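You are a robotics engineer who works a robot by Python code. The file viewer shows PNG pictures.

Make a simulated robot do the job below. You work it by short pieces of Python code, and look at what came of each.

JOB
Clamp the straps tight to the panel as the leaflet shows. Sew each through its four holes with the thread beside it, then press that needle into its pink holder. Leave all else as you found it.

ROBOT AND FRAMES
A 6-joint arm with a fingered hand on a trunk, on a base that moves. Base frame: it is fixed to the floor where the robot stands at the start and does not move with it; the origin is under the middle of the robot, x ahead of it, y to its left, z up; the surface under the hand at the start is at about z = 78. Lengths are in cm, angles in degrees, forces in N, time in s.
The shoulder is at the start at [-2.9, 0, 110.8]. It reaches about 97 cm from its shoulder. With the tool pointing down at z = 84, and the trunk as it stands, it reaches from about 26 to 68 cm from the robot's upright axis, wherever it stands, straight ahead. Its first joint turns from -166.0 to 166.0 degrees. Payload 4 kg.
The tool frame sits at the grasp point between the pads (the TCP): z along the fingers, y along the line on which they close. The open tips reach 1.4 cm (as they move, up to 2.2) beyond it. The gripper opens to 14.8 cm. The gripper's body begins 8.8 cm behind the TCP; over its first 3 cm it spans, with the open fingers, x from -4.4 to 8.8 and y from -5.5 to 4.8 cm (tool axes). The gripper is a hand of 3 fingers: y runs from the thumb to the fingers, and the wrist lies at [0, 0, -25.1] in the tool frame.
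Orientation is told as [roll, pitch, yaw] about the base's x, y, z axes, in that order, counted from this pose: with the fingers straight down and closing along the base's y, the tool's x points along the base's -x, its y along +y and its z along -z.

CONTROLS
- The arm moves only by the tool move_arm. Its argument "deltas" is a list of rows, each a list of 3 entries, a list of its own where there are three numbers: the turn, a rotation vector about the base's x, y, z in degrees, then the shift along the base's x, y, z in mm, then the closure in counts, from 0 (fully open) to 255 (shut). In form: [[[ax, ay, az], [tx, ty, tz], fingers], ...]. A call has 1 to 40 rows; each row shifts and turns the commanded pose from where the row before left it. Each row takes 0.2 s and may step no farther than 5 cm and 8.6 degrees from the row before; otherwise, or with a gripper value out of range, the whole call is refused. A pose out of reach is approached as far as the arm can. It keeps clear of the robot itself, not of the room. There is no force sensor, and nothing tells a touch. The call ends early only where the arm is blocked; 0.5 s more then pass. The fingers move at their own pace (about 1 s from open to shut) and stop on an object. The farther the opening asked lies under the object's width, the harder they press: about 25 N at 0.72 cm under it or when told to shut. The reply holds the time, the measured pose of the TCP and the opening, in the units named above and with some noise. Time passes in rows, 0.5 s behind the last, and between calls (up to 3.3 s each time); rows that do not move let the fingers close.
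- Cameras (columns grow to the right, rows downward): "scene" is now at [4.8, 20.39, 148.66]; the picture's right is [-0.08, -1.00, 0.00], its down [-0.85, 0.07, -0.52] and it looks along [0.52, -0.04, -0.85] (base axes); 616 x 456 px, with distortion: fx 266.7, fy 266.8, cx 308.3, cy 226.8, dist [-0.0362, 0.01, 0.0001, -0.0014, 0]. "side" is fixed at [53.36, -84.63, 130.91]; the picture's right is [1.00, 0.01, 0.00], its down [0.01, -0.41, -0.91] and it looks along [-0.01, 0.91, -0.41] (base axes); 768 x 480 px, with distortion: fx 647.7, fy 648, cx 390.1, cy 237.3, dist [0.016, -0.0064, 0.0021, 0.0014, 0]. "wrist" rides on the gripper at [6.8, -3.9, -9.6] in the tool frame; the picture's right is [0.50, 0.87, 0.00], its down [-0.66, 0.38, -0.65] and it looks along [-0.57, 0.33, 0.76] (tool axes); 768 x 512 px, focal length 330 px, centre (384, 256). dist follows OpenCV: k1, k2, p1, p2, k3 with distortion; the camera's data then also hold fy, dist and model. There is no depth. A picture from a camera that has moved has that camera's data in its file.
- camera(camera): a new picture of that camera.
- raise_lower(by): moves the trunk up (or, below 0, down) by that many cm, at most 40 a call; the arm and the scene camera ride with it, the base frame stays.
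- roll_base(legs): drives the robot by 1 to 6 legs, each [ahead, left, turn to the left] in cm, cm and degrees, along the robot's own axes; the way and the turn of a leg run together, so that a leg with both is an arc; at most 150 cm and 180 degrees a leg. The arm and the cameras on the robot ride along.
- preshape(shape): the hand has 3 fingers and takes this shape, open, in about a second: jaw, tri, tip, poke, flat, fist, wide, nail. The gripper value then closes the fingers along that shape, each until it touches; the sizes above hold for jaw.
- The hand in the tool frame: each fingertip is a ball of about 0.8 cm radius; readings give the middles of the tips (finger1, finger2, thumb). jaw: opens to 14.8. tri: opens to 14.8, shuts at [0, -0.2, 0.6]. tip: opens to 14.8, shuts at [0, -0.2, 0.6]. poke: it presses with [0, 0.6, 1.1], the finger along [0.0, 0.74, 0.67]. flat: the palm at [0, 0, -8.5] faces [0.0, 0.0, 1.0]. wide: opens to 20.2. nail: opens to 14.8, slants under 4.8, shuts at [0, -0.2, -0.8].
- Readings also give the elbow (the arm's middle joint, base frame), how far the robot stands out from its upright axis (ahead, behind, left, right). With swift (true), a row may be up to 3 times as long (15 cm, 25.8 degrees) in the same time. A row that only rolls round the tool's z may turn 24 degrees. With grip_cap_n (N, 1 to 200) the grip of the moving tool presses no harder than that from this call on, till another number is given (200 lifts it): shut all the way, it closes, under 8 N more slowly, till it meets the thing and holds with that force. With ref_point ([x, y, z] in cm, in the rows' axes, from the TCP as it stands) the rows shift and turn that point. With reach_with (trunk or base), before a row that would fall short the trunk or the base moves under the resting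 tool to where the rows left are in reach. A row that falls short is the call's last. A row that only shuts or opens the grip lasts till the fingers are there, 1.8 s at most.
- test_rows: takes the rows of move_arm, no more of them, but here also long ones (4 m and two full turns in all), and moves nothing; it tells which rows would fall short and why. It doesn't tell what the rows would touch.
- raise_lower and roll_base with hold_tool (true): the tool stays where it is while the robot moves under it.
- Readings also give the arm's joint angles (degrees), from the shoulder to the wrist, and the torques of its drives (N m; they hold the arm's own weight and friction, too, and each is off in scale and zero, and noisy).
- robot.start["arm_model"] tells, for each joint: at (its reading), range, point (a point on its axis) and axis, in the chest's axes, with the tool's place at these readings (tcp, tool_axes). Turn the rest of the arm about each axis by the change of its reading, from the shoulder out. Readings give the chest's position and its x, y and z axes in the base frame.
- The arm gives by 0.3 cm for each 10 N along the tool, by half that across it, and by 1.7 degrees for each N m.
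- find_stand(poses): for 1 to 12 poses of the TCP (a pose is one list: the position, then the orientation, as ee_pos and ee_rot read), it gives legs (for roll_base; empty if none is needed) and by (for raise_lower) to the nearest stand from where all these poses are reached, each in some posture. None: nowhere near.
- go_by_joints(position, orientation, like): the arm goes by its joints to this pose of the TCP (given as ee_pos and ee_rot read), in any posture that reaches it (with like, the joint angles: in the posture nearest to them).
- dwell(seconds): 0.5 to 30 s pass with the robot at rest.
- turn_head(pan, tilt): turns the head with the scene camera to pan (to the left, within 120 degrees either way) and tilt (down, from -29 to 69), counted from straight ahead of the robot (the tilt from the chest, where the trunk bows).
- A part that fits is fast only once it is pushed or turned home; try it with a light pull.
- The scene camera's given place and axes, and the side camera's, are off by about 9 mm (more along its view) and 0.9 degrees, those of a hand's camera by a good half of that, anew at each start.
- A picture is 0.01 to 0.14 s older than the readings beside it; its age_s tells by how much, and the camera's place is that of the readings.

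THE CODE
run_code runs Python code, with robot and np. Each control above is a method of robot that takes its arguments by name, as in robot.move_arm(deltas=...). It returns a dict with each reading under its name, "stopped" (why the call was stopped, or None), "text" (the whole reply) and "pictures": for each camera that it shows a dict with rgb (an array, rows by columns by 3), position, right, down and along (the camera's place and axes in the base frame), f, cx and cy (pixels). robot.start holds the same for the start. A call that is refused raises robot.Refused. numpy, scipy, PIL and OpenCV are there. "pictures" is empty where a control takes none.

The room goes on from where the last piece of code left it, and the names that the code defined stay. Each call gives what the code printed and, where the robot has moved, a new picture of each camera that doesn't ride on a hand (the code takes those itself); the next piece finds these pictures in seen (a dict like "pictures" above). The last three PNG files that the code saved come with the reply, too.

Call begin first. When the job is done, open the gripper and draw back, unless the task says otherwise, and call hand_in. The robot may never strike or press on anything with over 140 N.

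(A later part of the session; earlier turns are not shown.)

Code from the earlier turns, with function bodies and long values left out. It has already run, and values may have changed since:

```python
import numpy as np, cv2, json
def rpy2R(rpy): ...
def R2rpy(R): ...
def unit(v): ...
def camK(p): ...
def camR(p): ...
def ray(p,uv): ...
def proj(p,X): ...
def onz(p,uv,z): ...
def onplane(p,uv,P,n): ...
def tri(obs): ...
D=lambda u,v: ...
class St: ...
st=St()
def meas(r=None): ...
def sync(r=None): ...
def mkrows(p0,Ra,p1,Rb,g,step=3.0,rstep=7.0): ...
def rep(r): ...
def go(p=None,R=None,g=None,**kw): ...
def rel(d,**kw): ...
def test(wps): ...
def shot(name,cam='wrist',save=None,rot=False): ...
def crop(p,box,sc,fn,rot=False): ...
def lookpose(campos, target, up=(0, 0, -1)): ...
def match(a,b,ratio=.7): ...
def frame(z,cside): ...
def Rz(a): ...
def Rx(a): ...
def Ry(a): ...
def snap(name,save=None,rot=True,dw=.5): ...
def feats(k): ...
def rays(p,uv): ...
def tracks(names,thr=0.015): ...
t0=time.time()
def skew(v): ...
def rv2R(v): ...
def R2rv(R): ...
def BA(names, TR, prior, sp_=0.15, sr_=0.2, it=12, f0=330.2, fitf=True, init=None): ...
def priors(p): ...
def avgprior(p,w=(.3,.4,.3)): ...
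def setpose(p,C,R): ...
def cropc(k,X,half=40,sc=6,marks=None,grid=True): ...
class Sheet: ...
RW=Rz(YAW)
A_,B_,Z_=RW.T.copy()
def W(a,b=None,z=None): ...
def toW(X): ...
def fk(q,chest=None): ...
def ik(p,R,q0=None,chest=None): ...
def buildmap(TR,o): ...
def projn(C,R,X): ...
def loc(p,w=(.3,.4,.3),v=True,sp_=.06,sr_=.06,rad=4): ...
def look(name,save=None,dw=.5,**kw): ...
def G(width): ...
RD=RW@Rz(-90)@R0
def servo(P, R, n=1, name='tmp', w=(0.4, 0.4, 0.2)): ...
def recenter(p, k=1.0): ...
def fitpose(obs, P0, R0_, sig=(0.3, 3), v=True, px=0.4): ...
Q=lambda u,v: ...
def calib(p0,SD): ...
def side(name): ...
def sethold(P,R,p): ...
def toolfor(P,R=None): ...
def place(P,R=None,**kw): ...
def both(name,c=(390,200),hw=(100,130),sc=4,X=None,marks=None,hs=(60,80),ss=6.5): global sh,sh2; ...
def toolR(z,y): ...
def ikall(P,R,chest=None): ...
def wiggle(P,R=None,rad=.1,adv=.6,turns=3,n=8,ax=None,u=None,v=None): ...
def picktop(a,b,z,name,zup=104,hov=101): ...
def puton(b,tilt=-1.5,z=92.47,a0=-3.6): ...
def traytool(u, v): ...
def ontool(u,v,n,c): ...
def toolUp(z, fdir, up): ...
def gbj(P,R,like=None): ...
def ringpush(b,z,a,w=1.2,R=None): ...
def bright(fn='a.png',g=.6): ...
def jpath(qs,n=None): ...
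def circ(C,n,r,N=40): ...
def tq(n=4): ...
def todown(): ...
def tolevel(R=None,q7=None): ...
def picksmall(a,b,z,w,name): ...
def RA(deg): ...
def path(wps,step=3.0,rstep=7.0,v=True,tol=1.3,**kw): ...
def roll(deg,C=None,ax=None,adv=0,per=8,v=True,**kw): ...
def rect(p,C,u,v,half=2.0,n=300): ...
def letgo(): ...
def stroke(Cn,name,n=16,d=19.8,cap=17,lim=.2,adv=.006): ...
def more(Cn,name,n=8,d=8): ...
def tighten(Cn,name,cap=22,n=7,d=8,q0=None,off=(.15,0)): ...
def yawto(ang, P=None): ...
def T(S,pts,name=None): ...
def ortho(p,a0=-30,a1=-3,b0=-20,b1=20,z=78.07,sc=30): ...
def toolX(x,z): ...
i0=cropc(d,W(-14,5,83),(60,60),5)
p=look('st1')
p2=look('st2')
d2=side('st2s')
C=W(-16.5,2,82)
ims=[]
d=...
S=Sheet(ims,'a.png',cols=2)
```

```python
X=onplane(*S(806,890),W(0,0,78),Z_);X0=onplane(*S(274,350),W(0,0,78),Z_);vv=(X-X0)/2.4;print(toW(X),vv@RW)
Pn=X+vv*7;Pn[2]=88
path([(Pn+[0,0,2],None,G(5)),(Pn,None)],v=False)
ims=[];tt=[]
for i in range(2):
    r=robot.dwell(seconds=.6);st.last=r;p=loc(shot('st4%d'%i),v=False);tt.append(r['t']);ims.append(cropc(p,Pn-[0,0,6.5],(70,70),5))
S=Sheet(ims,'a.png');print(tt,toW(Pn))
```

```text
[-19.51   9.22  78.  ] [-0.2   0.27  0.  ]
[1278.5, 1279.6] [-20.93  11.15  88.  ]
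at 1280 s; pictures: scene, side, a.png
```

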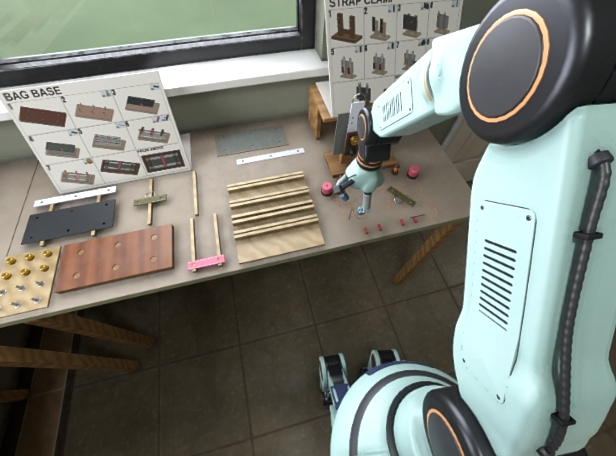

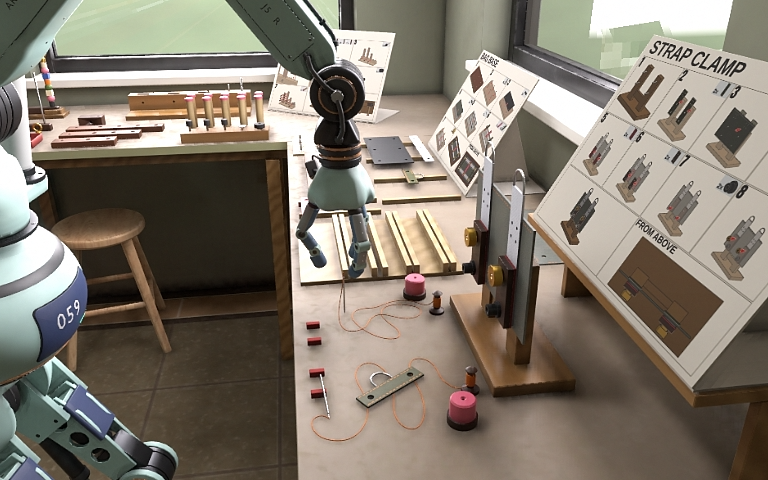

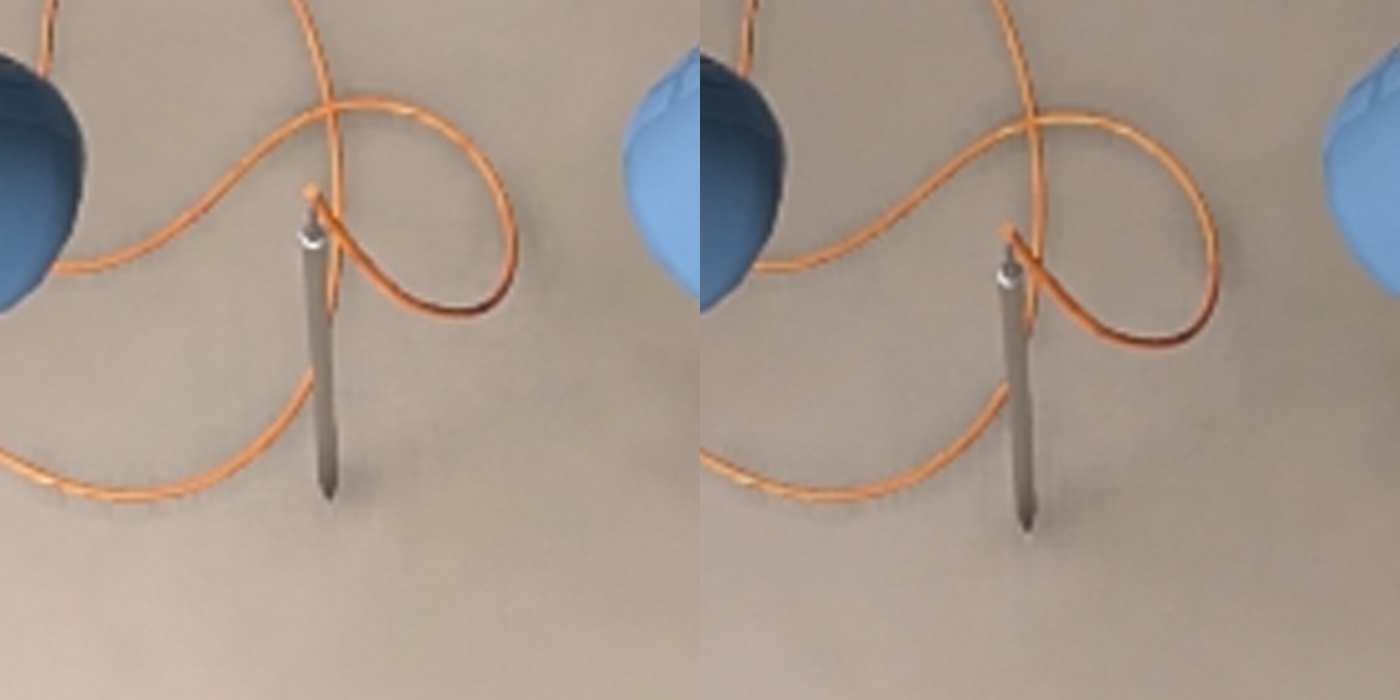

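```python
pa,ua=S(329,500);pb,ub=S(1027,533)
Xa=onplane(pa,ua,W(0,0,78),Z_);Xb=onplane(pb,ub,W(0,0,78),Z_);vv=(Xb-Xa)/(tt[1]-tt[0]);print(toW(Xa),toW(Xb),vv@RW)
g0=cv2.cvtColor(pb['rgb'],cv2.COLOR_RGB2GRAY).astype(np.float32);u,v=np.round(ub).astype(int);tpl=g0[v-5:v+16,u-7:u+8]
r=robot.dwell(seconds=.5);st.last=r;p=shot('st5');t1=r['t']
for k in('position','right','down','along'):p[k]=pb[k]
for k in ('f','cx','cy','fy','dist'):
    if k in pb:p[k]=pb[k]
g1=cv2.cvtColor(p['rgb'],cv2.COLOR_RGB2GRAY).astype(np.float32)
up=proj(pb,Xb+vv*(t1-tt[1]));U,V=np.round(up).astype(int);win=g1[V-35:V+46,U-37:U+38]
m=cv2.matchTemplate(win,tpl,cv2.TM_CCOEFF_NORMED);iy,ix=np.unravel_index(m.argmax(),m.shape)
un=np.array([U-37+ix+7,V-35+iy+5])+(ub-[u,v]);Xn=onplane(pb,un,W(0,0,78),Z_);v2=(Xn-Xb)/(t1-tt[1]);print(m.max(),toW(Xn),v2@RW,t1)
if m.max()>.6:
    vv=v2;corr=pb['TP']-pb['cp']
    T0=Xn+vv*1.1-corr;T0[2]=84.4
    T1=T0+vv*.5
    path([(np.r_[T0[:2]-vv[:2]*.4,87.0],None,G(3.5)),(T0,None,G(2.2)),(T0+vv*.2,None,G(1.2)),(T1,None,254)],step=3,grip_cap_n=6)
p=look('st6');d=side('st6s');print(st.last['fingertips'],st.last['grip_width'])
S=Sheet([cropc(p,(385,215),(100,100),3.5),cropc(d,st.p-[0,0,2],(50,50),7)],'a.png')
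```

```text
[-20.76  11.54  78.  ] [-20.9   11.92  78.  ] [-0.13  0.35  0.  ]
0.9655628 [-21.51  13.39  78.  ] [-0.15  0.35  0.  ] 1283.8
t1286 pos [43.91  5.67 84.3 ] rot [  0.    0.  -86.7] err [ 0.13 -0.16 -0.1 ] [-0.11 -0.01 -0.14] w 0.0 q [-6.9, 32.6, 0.0, 106.6, -2.1, 32.5, 5.2] 
loc n 14 corr [-0.   -0.04 -0.01 -0.04 -0.01 -0.  ] tool W [-21.69  14.02  84.36] vs cmd [ 0.07 -0.15 -0.04] [-0.14  0.01 -0.1 ]
[[0.63, 0.15, 0.68], [-0.58, 0.43, 0.55], [0.11, -0.34, 0.58]] 0.0
at 1287 s; pictures: scene, side, a.png
```

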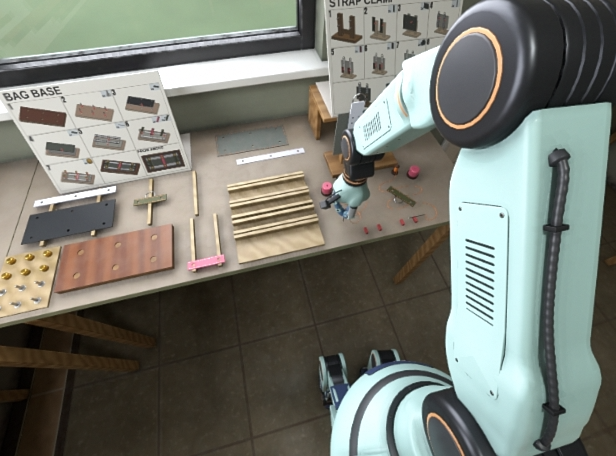

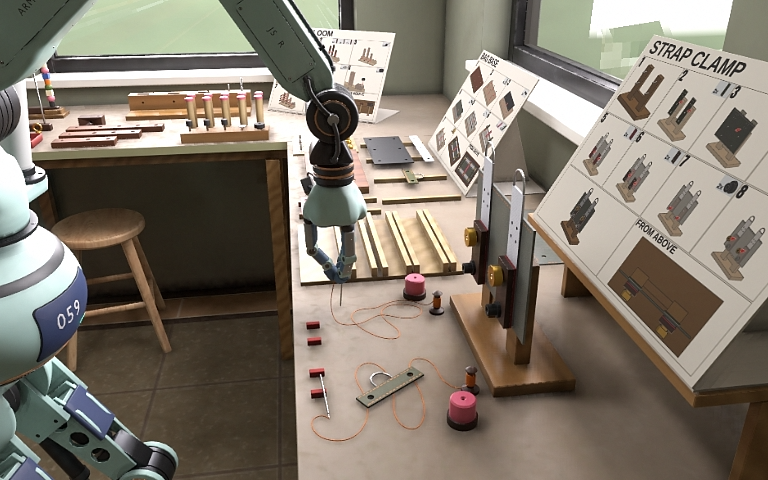

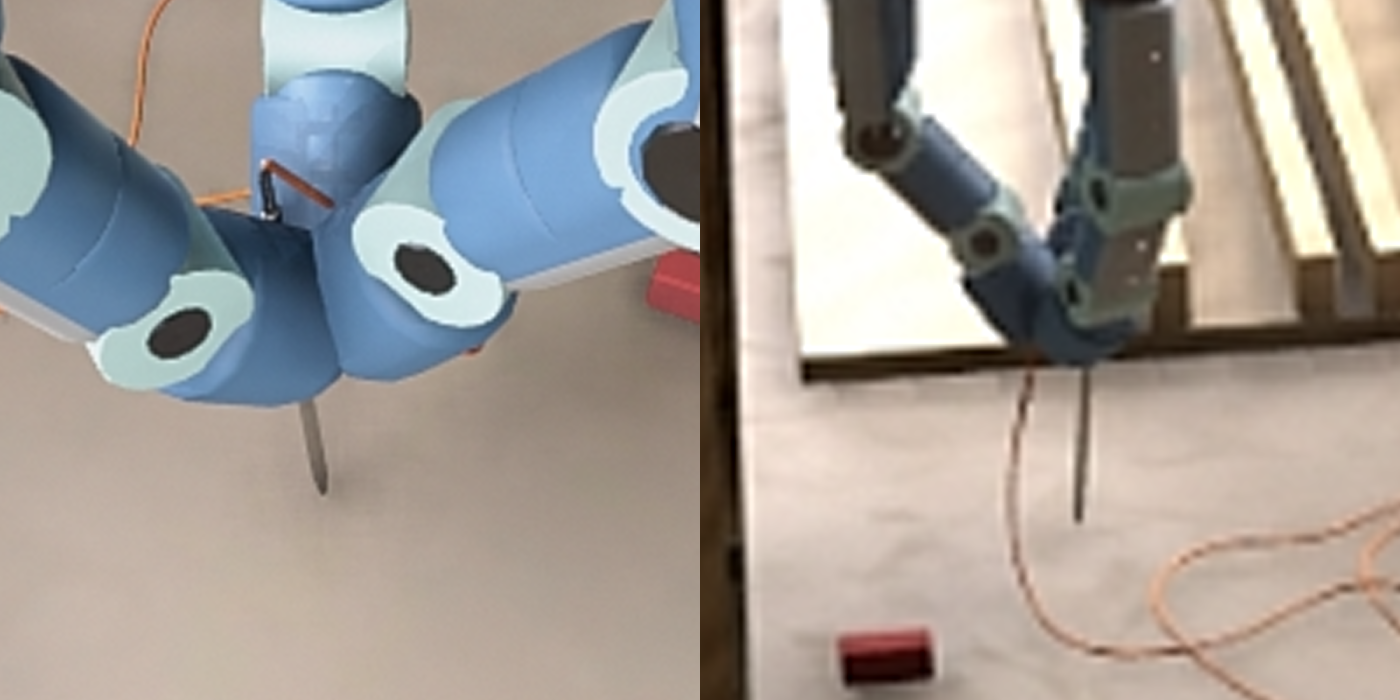

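```python
X,e=tri([S(322,492),S(1079,521)]);print(toW(X),e,p['TR'].T@(X-p['TP']))
uv=S(268,165)[1];print([np.round(ontool(uv[0],uv[1],[0,0,1],z),2) for z in (-.9,-.7,-.5)])
ims=[]
for i in range(3):
    if i==1: robot.dwell(seconds=4)
    if i==2: rel([0,0,1.5],step=.3,v=False)
    p=look('st7%d'%i);d=side('st7s%d'%i);print(st.last['fingertips'],st.last['grip_width'])
    ims+=[cropc(p,(385,215),(80,80),3),cropc(d,st.p-[0,0,2],(40,40),6)]
S=Sheet(ims[::2]+ims[1::2],'a.png',cols=3)
```

```text
[-21.32  14.02  77.96] [array([0.6, 0.3]), array([-0.2,  0.1])] [0.04 0.37 6.4 ]
[array([ 0.18,  0.73, -0.9 ]), array([ 0.03,  0.84, -0.7 ]), array([-0.12,  0.95, -0.5 ])]
loc n 9 corr [ 0.01 -0.01 -0.   -0.01 -0.02  0.01] tool W [-21.67  14.06  84.38] vs cmd [ 0.09 -0.12 -0.02] [-0.12 -0.01 -0.09]
[[0.62, 0.31, 0.77], [-0.63, 0.39, 0.67], [0.11, -0.34, 0.58]] 0.0
loc n 10 corr [ 0.01 -0.01  0.01 -0.03 -0.01  0.01] tool W [-21.67  14.05  84.39] vs cmd [ 0.09 -0.12 -0.01] [-0.14 -0.   -0.1 ]
[[0.62, 0.31, 0.77], [-0.63, 0.39, 0.67], [0.11, -0.34, 0.58]] 0.0
loc n 11 corr [-0.   -0.01  0.   -0.02 -0.01 -0.02] tool W [-21.66  13.92  85.97] vs cmd [ 0.1  -0.26  0.07] [-0.11  0.   -0.09]
[[0.44, 0.31, 0.75], [-0.52, 0.38, 0.67], [0.11, -0.34, 0.58]] 0.0
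at 1295 s; pictures: scene, side, a.png
```

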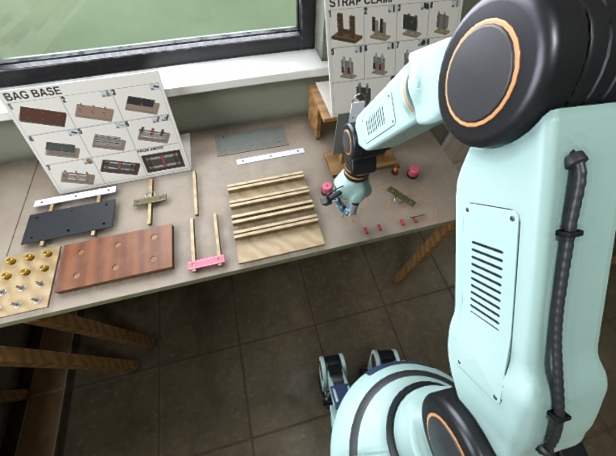

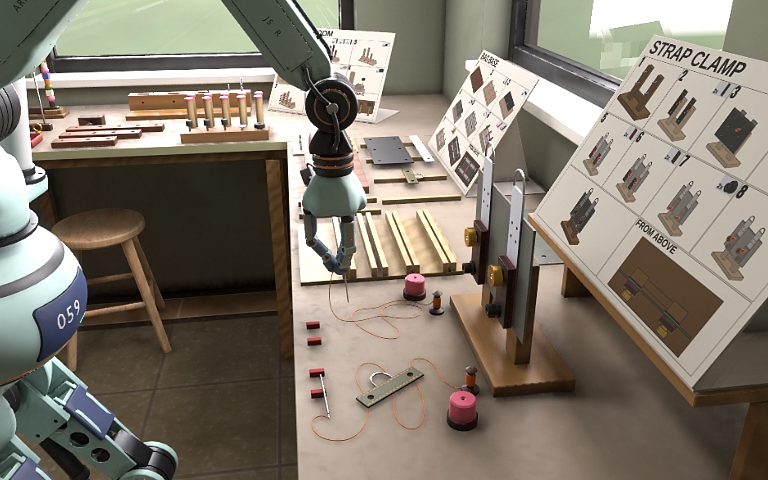

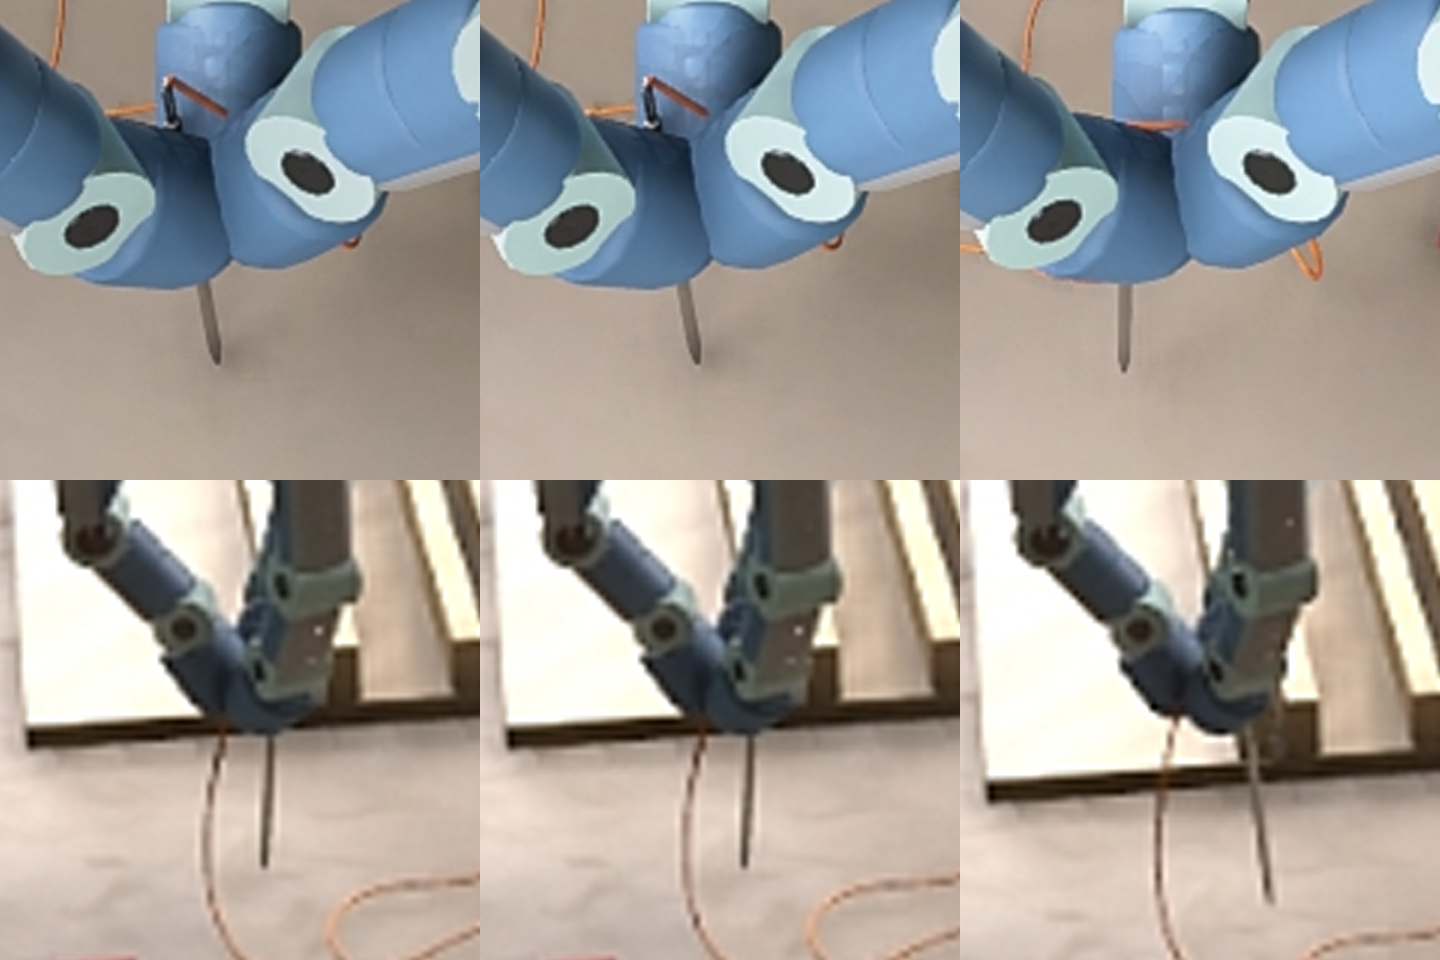

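```python
p=look('st8');d=side('st8s');print(st.last['fingertips'],st.last['grip_width'])
S=Sheet([cropc(p,(385,200),(170,170),2.2),cropc(d,st.p-[0,0,3],(62,62),6.04)[:3]],'a.png') if False else None
a=cropc(p,(385,200),(170,170),2.2);b=cropc(d,st.p-[0,0,3],(68,68),5.5)
S=Sheet([a,b],'a.png')
```

```text
loc n 8 corr [-0.   -0.01  0.   -0.01  0.   -0.01] tool W [-21.66  13.92  85.97] vs cmd [ 0.1  -0.26  0.07] [-0.1   0.01 -0.08]
[[0.41, 0.37, 0.68], [-0.45, 0.42, 0.6], [-0.01, -0.31, 0.58]] 0.0
at 1300 s; pictures: scene, side, a.png
```

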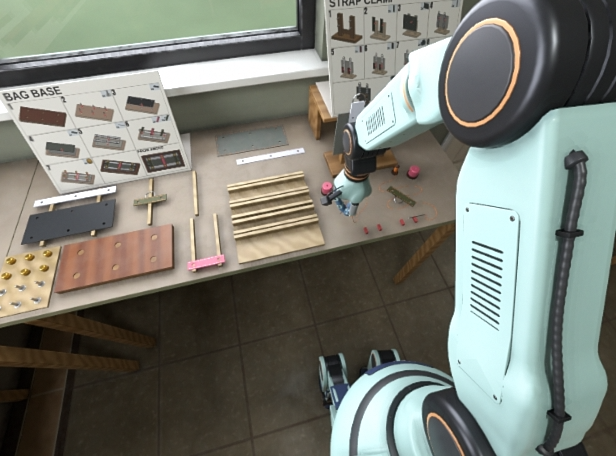

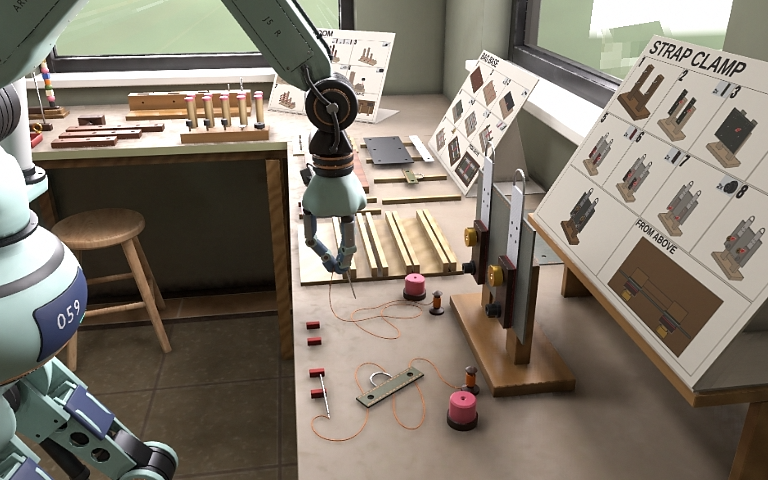

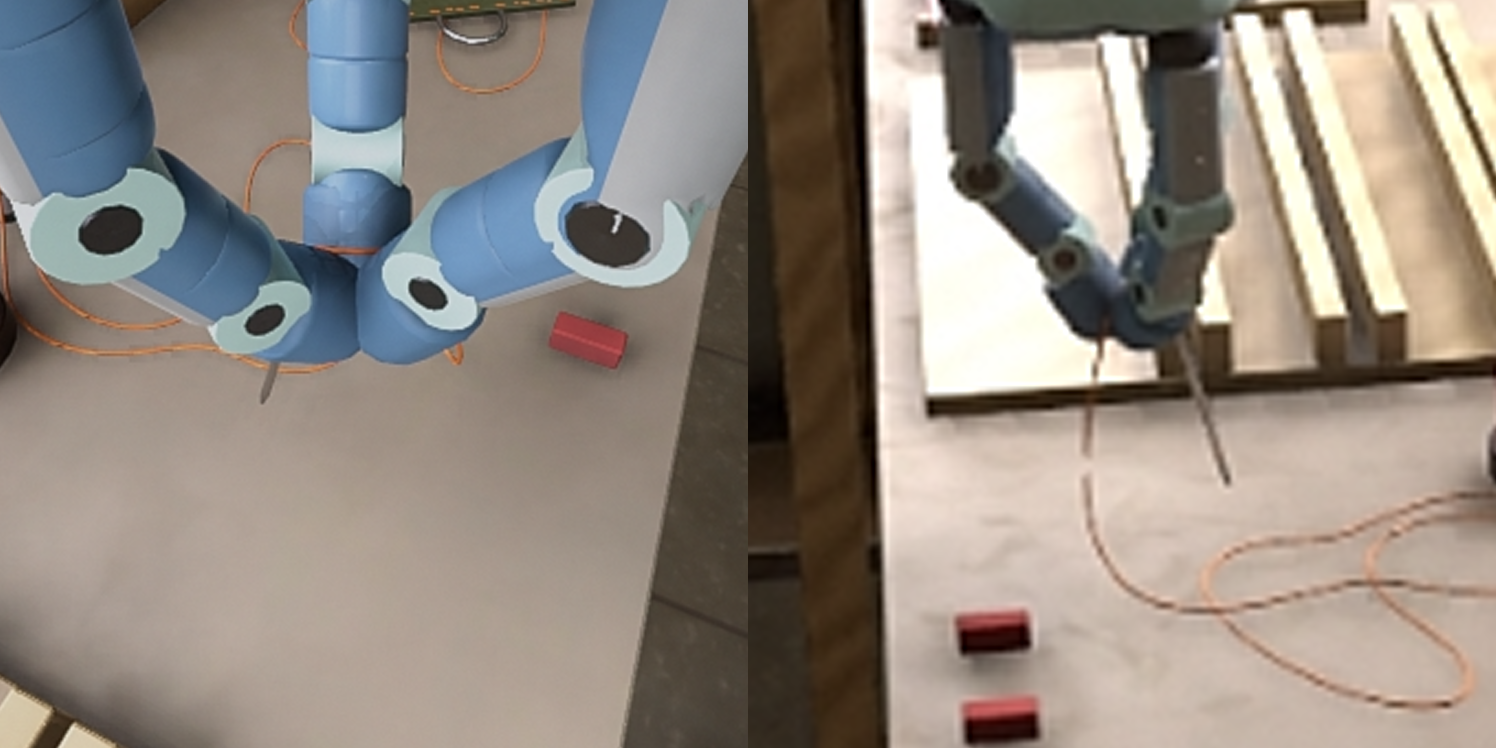

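```python
path([(W(-20,14,100),None),(W(-16,14,128),None),(W(-20,19,122),None),(W(-25,20,104),None),(W(-19,20,92),None),(W(-16,14,88),None),(W(-16,6,87.5),None)],step=1.0,v=False)
p=look('st9');d=side('st9s');print(st.last['fingertips'],st.last['grip_width'])
a=cropc(p,(385,200),(170,170),2.2);b=cropc(d,st.p-[0,0,3],(68,68),5.5)
S=Sheet([a,b],'a.png')
```

```text
loc n 11 corr [ 0.01 -0.02 -0.   -0.03 -0.02  0.02] tool W [-15.88   5.75  87.5 ] vs cmd [ 0.12 -0.25 -0.  ] [-0.15  0.   -0.09]
[[0.45, 0.42, 0.67], [-0.45, 0.42, 0.6], [0.05, -0.53, 0.67]] 0.0
at 1326 s; pictures: scene, side, a.png
```

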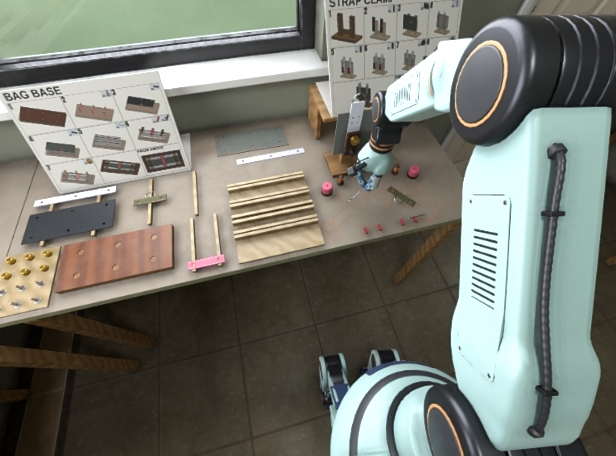

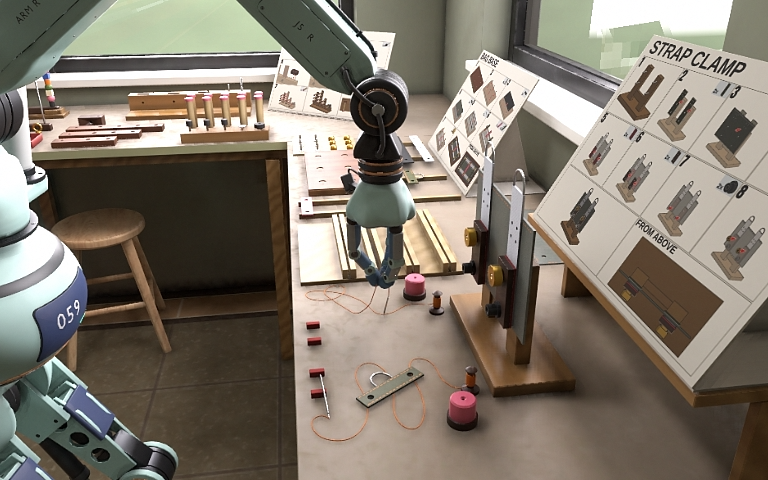

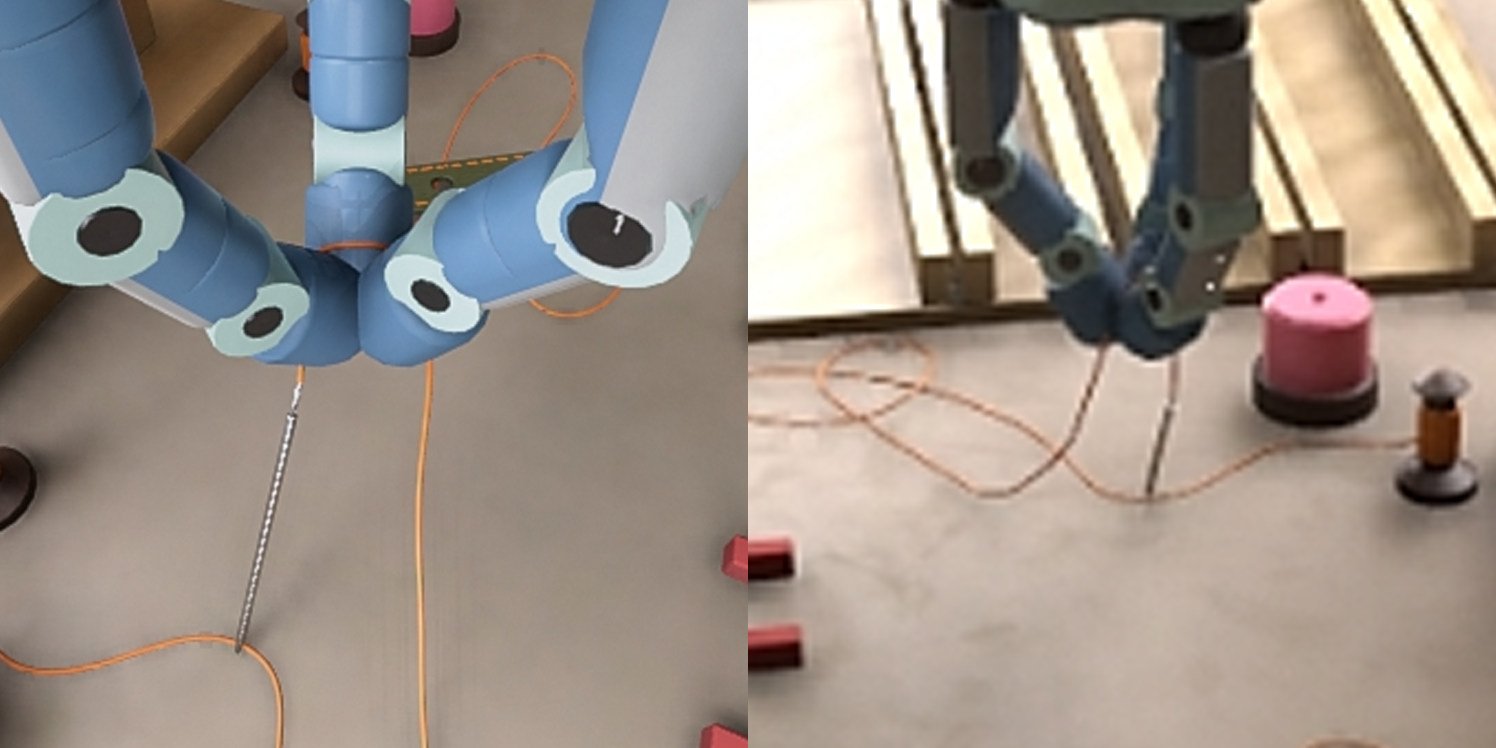

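```python
path([(W(-16.5,2,85),None),(W(-17,-0.5,82.2),None),(W(-18.2,-0.5,81.2),None)],step=.4,v=False)
p=look('st10');a=cropc(p,(385,250),(170,170),2.2)
go(g=G(3),v=False);path([(W(-19.5,0,81.2),None,G(4)),(W(-19.5,0,85),None)],step=.4,v=False)
go(W(-17,3,86),g=G(7),v=False)
p=look('st11');b=cropc(p,(385,250),(170,170),2.2)
S=Sheet([a,b],'a.png')
```

```text
loc n 4 corr [ 0.04 -0.03 -0.   -0.05 -0.06  0.07] tool W [-18.1   -0.75  81.23] vs cmd [ 0.1  -0.25  0.03] [-0.16 -0.06 -0.03]
loc n 10 corr [ 0.04  0.01  0.   -0.03 -0.01  0.04] tool W [-16.96   2.91  85.98] vs cmd [ 0.04 -0.09 -0.02] [-0.14 -0.02 -0.09]
at 1343 s; pictures: scene, side, a.png
```

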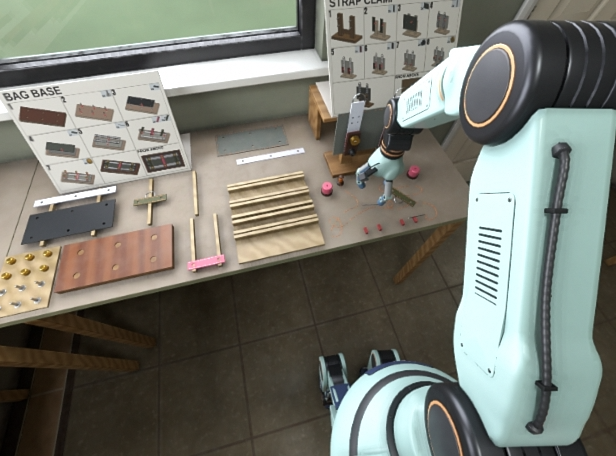

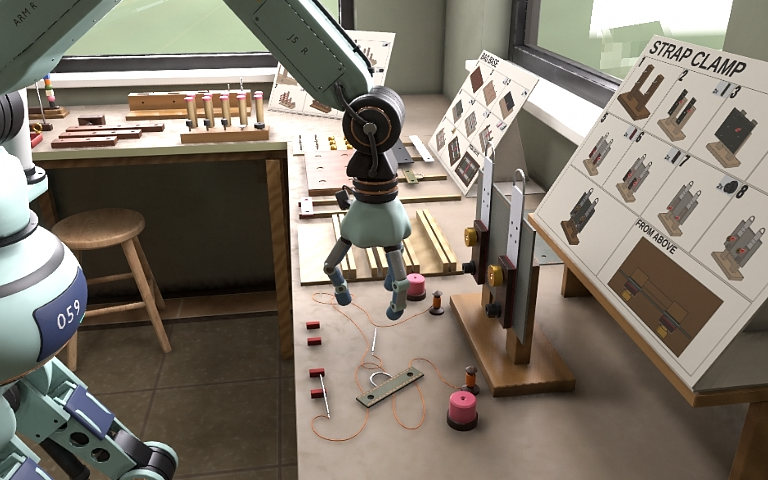

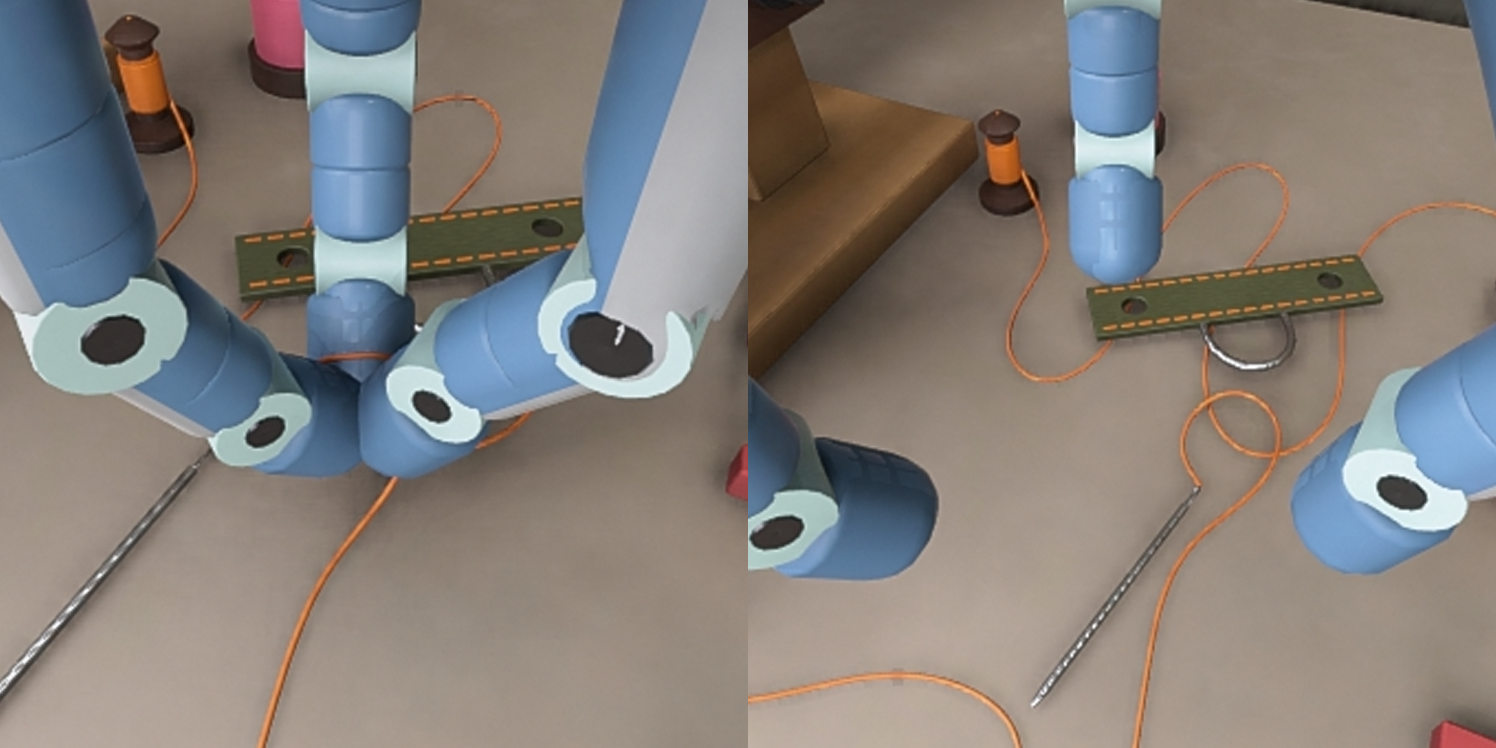

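```python
nLt=onplane(*S(1033,706),W(0,0,78.12),Z_);nLe=onplane(*S(1198,487),W(0,0,78.12),Z_);print(toW(nLt),toW(nLe),np.linalg.norm(nLt-nLe))
print([np.round(toW(onplane(*S(*q),W(0,0,78.06),Z_)),2) for q in [(1268,470),(1240,502),(1205,532),(1180,560),(1160,605),(1145,680)]])
go(W(-17,3,90),v=False);yawto(0)
r=robot.preshape(shape='nail');st.last=r;st.g=0;print(r['text'][:300])
ims=[];ims2=[]
for w_ in (4.5,2.5,1.3,.6,0):
    go(g=G(w_),v=False,grip_cap_n=5);p=snap('nl%.1f'%w_);print(w_,st.g,st.last['grip_width'],st.last['fingertips'])
    d=side('nls');ims.append(cropc(p,(385,190),(100,100),1.8));ims2.append(cropc(d,st.p+[0,0,2],(45,45),4))
S=Sheet(ims+ims2,'a.png',cols=5)
```

```text
[-16.5    6.66  78.12] [-18.    -0.29  78.12] 7.105277598178255
[array([-19.64,  -1.65,  78.06]), array([-19.23,  -0.34,  78.06]), array([-18.64,   0.91,  78.06]), array([-18.31,   1.94,  78.06]), array([-18.28,   3.27,  78.06]), array([-18.63,   5.09,  78.06])]
t: 1348.9
ee_pos: [50.6, -4.73, 89.84]
ee_rot: [0.0, -0.1, -80.5]
grip_width: 14.06
shape: nail
fingertips: [[6.98, 4.08, 0.61], [-7.04, 4.08, 0.65], [-0.02, -8.19, 0.56]]
joint angles: [4.8, 33.6, 0.0, 91.3, 0.8, 46.5, -14.7]
joint torques: [0.25, -16.42, 0.6, -8.06, -0.22, -0.03, -0.11]
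elbow: [22
4.5 177 4.7 [[2.59, 1.46, -0.78], [-2.65, 1.53, -0.77], [-0.06, -3.17, -0.83]]
2.5 212 2.51 [[1.82, 0.92, -0.77], [-1.78, 1.12, -0.82], [0.07, -2.01, -0.83]]
1.3 233 1.16 [[1.14, 0.68, -0.77], [-1.27, 0.7, -0.76], [0.03, -1.48, -0.85]]
0.6 245 0.6 [[0.91, 0.63, -0.79], [-1.03, 0.49, -0.82], [-0.05, -1.04, -0.84]]
0 255 0.0 [[0.64, 0.41, -0.85], [-0.72, 0.39, -0.86], [-0.04, -0.59, -0.74]]
at 1361 s; pictures: scene, side, a.png
```

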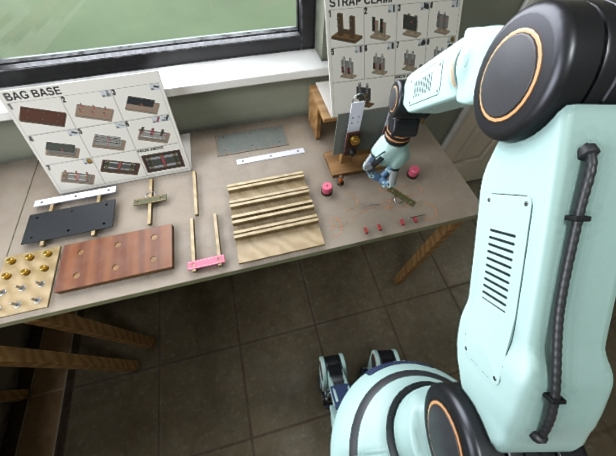

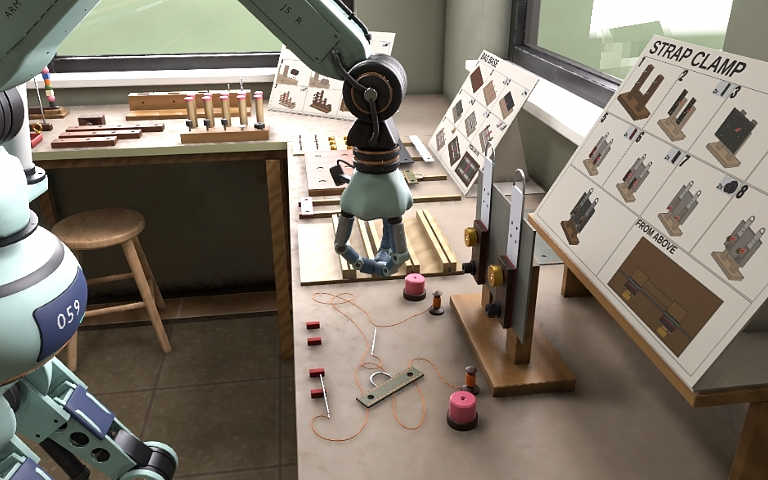

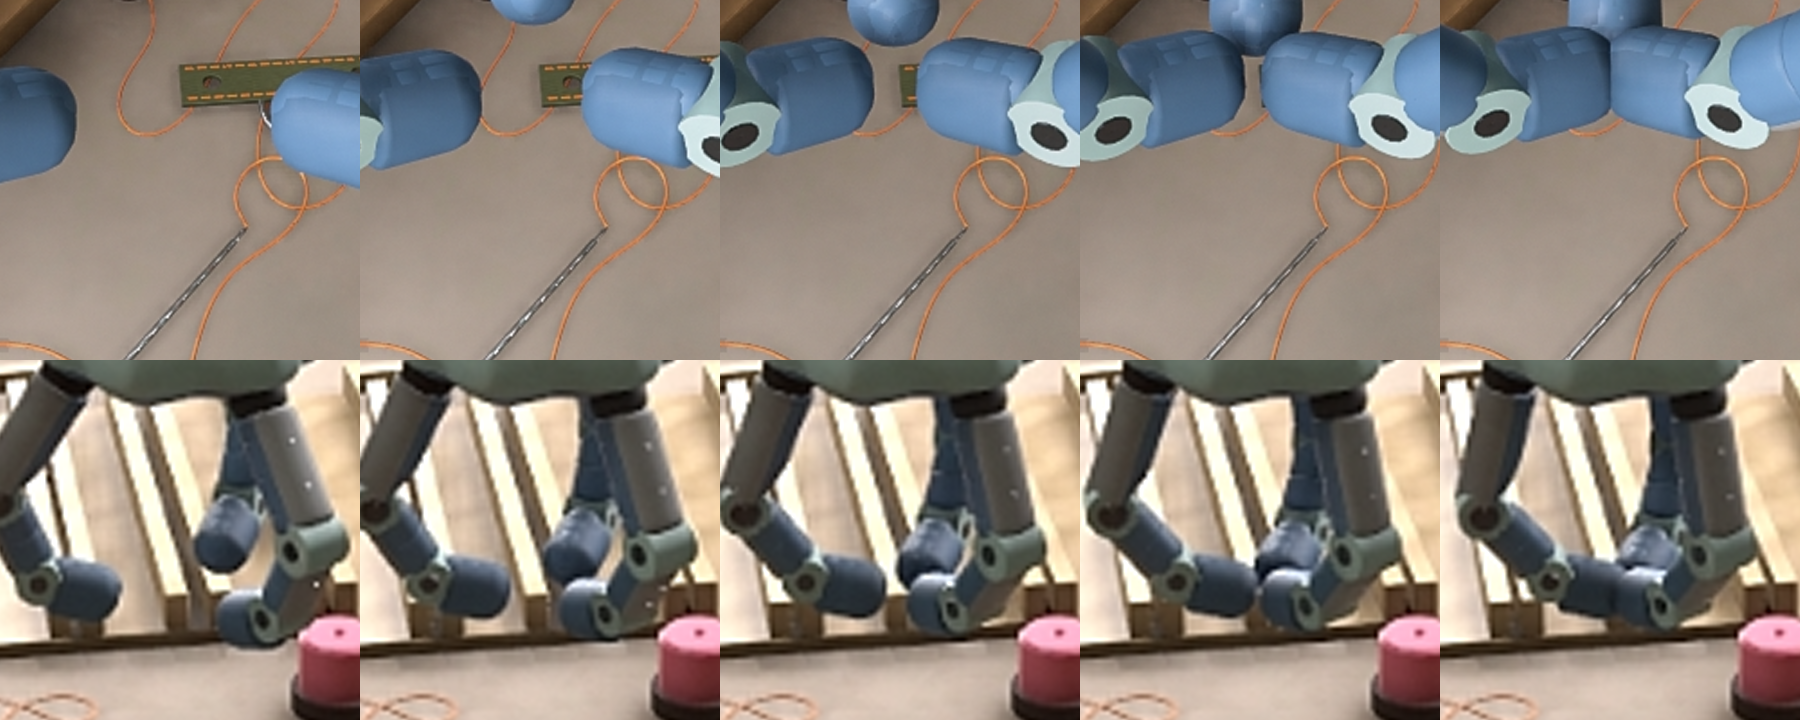

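```python
r=robot.preshape(shape='jaw');st.last=r;st.g=0
go(g=G(.3),v=False)
P=W(-18.55,4.6,80.5)-RD@[0,-.95,0]
Rr=Rz(180)@RD   # thumb toward +a, fingers toward the robot
yawto(180) if False else None
print(st.last['joint angles'])
go(W(-17,3,90),v=False);roll(-179,ax=Z_,v=False);print(st.last['joint angles'])
P=W(-18.55,4.6,81)-st.R@[0,-.95,0]
go(P,v=False);p=look('dr0');recenter(p,1);i0=cropc(p,(385,230),(100,100),3.5)
for z in np.arange(79.7,78.9,-.1):
    P[2]=z;go(P,v=False);t=tq(1);print(round(z,2),st.last['ee_pos'][2],np.round(t,2),st.last['fingertips'])
    if z<79.6 and t[1]>t0[1]+1.8: break
    if z>79.65:t0=t
p=look('dr1');S=Sheet([i0,cropc(p,(385,230),(100,100),3.5)],'a.png')
```

```text
[4.8, 33.6, 0.0, 91.3, 0.8, 46.5, -14.7]
[5.0, 33.4, 0.0, 91.4, 1.3, 46.7, 163.6]
loc n 0 corr [0. 0. 0. 0. 0. 0.] tool W [-19.49   4.43  81.06] vs cmd [ 0.01 -0.15  0.06] [ 0.14 -0.03  0.14]
79.7 79.68 [  0.32 -17.24   0.39  -6.58  -0.23  -0.05  -0.15] [[0.77, 0.48, 0.62], [-0.84, 0.37, 0.66], [-0.01, -0.97, 0.58]]
79.6 79.49 [  0.23 -17.12   0.51  -6.36  -0.26  -0.1   -0.12] [[0.77, 0.48, 0.62], [-0.84, 0.37, 0.66], [-0.01, -0.97, 0.58]]
79.5 79.48 [  0.34 -15.87   0.3   -5.3   -0.26  -0.03  -0.1 ] [[0.81, 0.51, 0.58], [-0.82, 0.59, 0.59], [-0.01, -0.97, 0.58]]
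79.4 79.49 [  0.26 -14.85   0.55  -4.77  -0.24   0.04  -0.1 ] [[0.81, 0.51, 0.58], [-0.82, 0.59, 0.59], [-0.01, -0.97, 0.58]]
loc n 0 corr [0. 0. 0. 0. 0. 0.] tool W [-19.51   4.55  79.46] vs cmd [-0.01 -0.04  0.06] [ 0.02  0.   -0.02]
at 1386 s; pictures: scene, side, a.png
```

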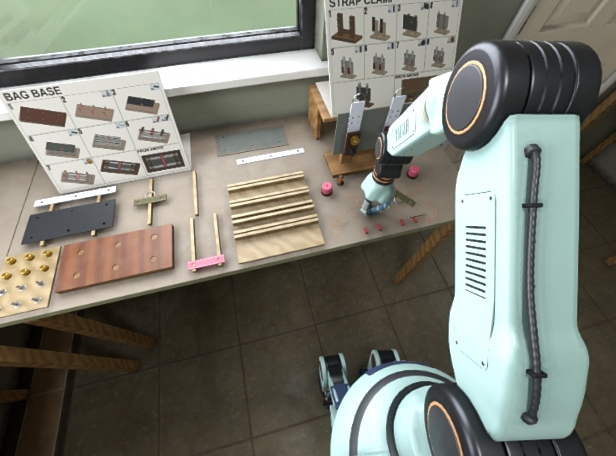

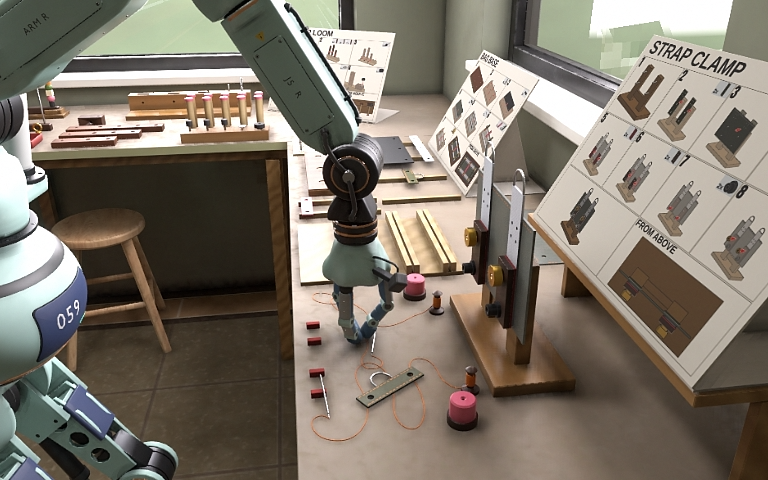

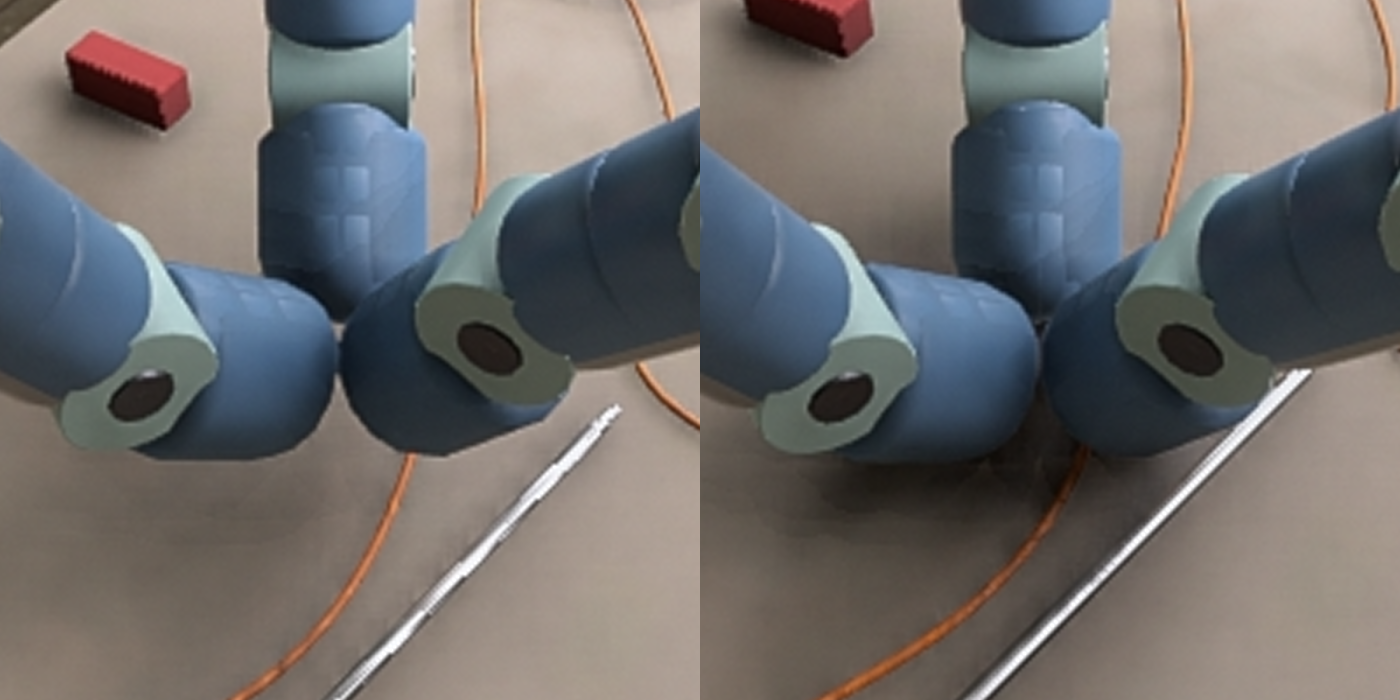

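```python
go(st.p-A_*2.6+Z_*.07,step=.3,v=False);rel([0,0,3],step=.5,v=False);go(W(-18,2.5,85),g=G(7),v=False)
p=look('dr2');S=Sheet([cropc(p,(385,260),(140,130),4)],'a.png')
```

```text
loc n 0 corr [0. 0. 0. 0. 0. 0.] tool W [-17.86   2.32  85.03] vs cmd [ 0.14 -0.18  0.03] [ 0.04  0.04 -0.  ]
at 1395 s; pictures: scene, side, a.png
```

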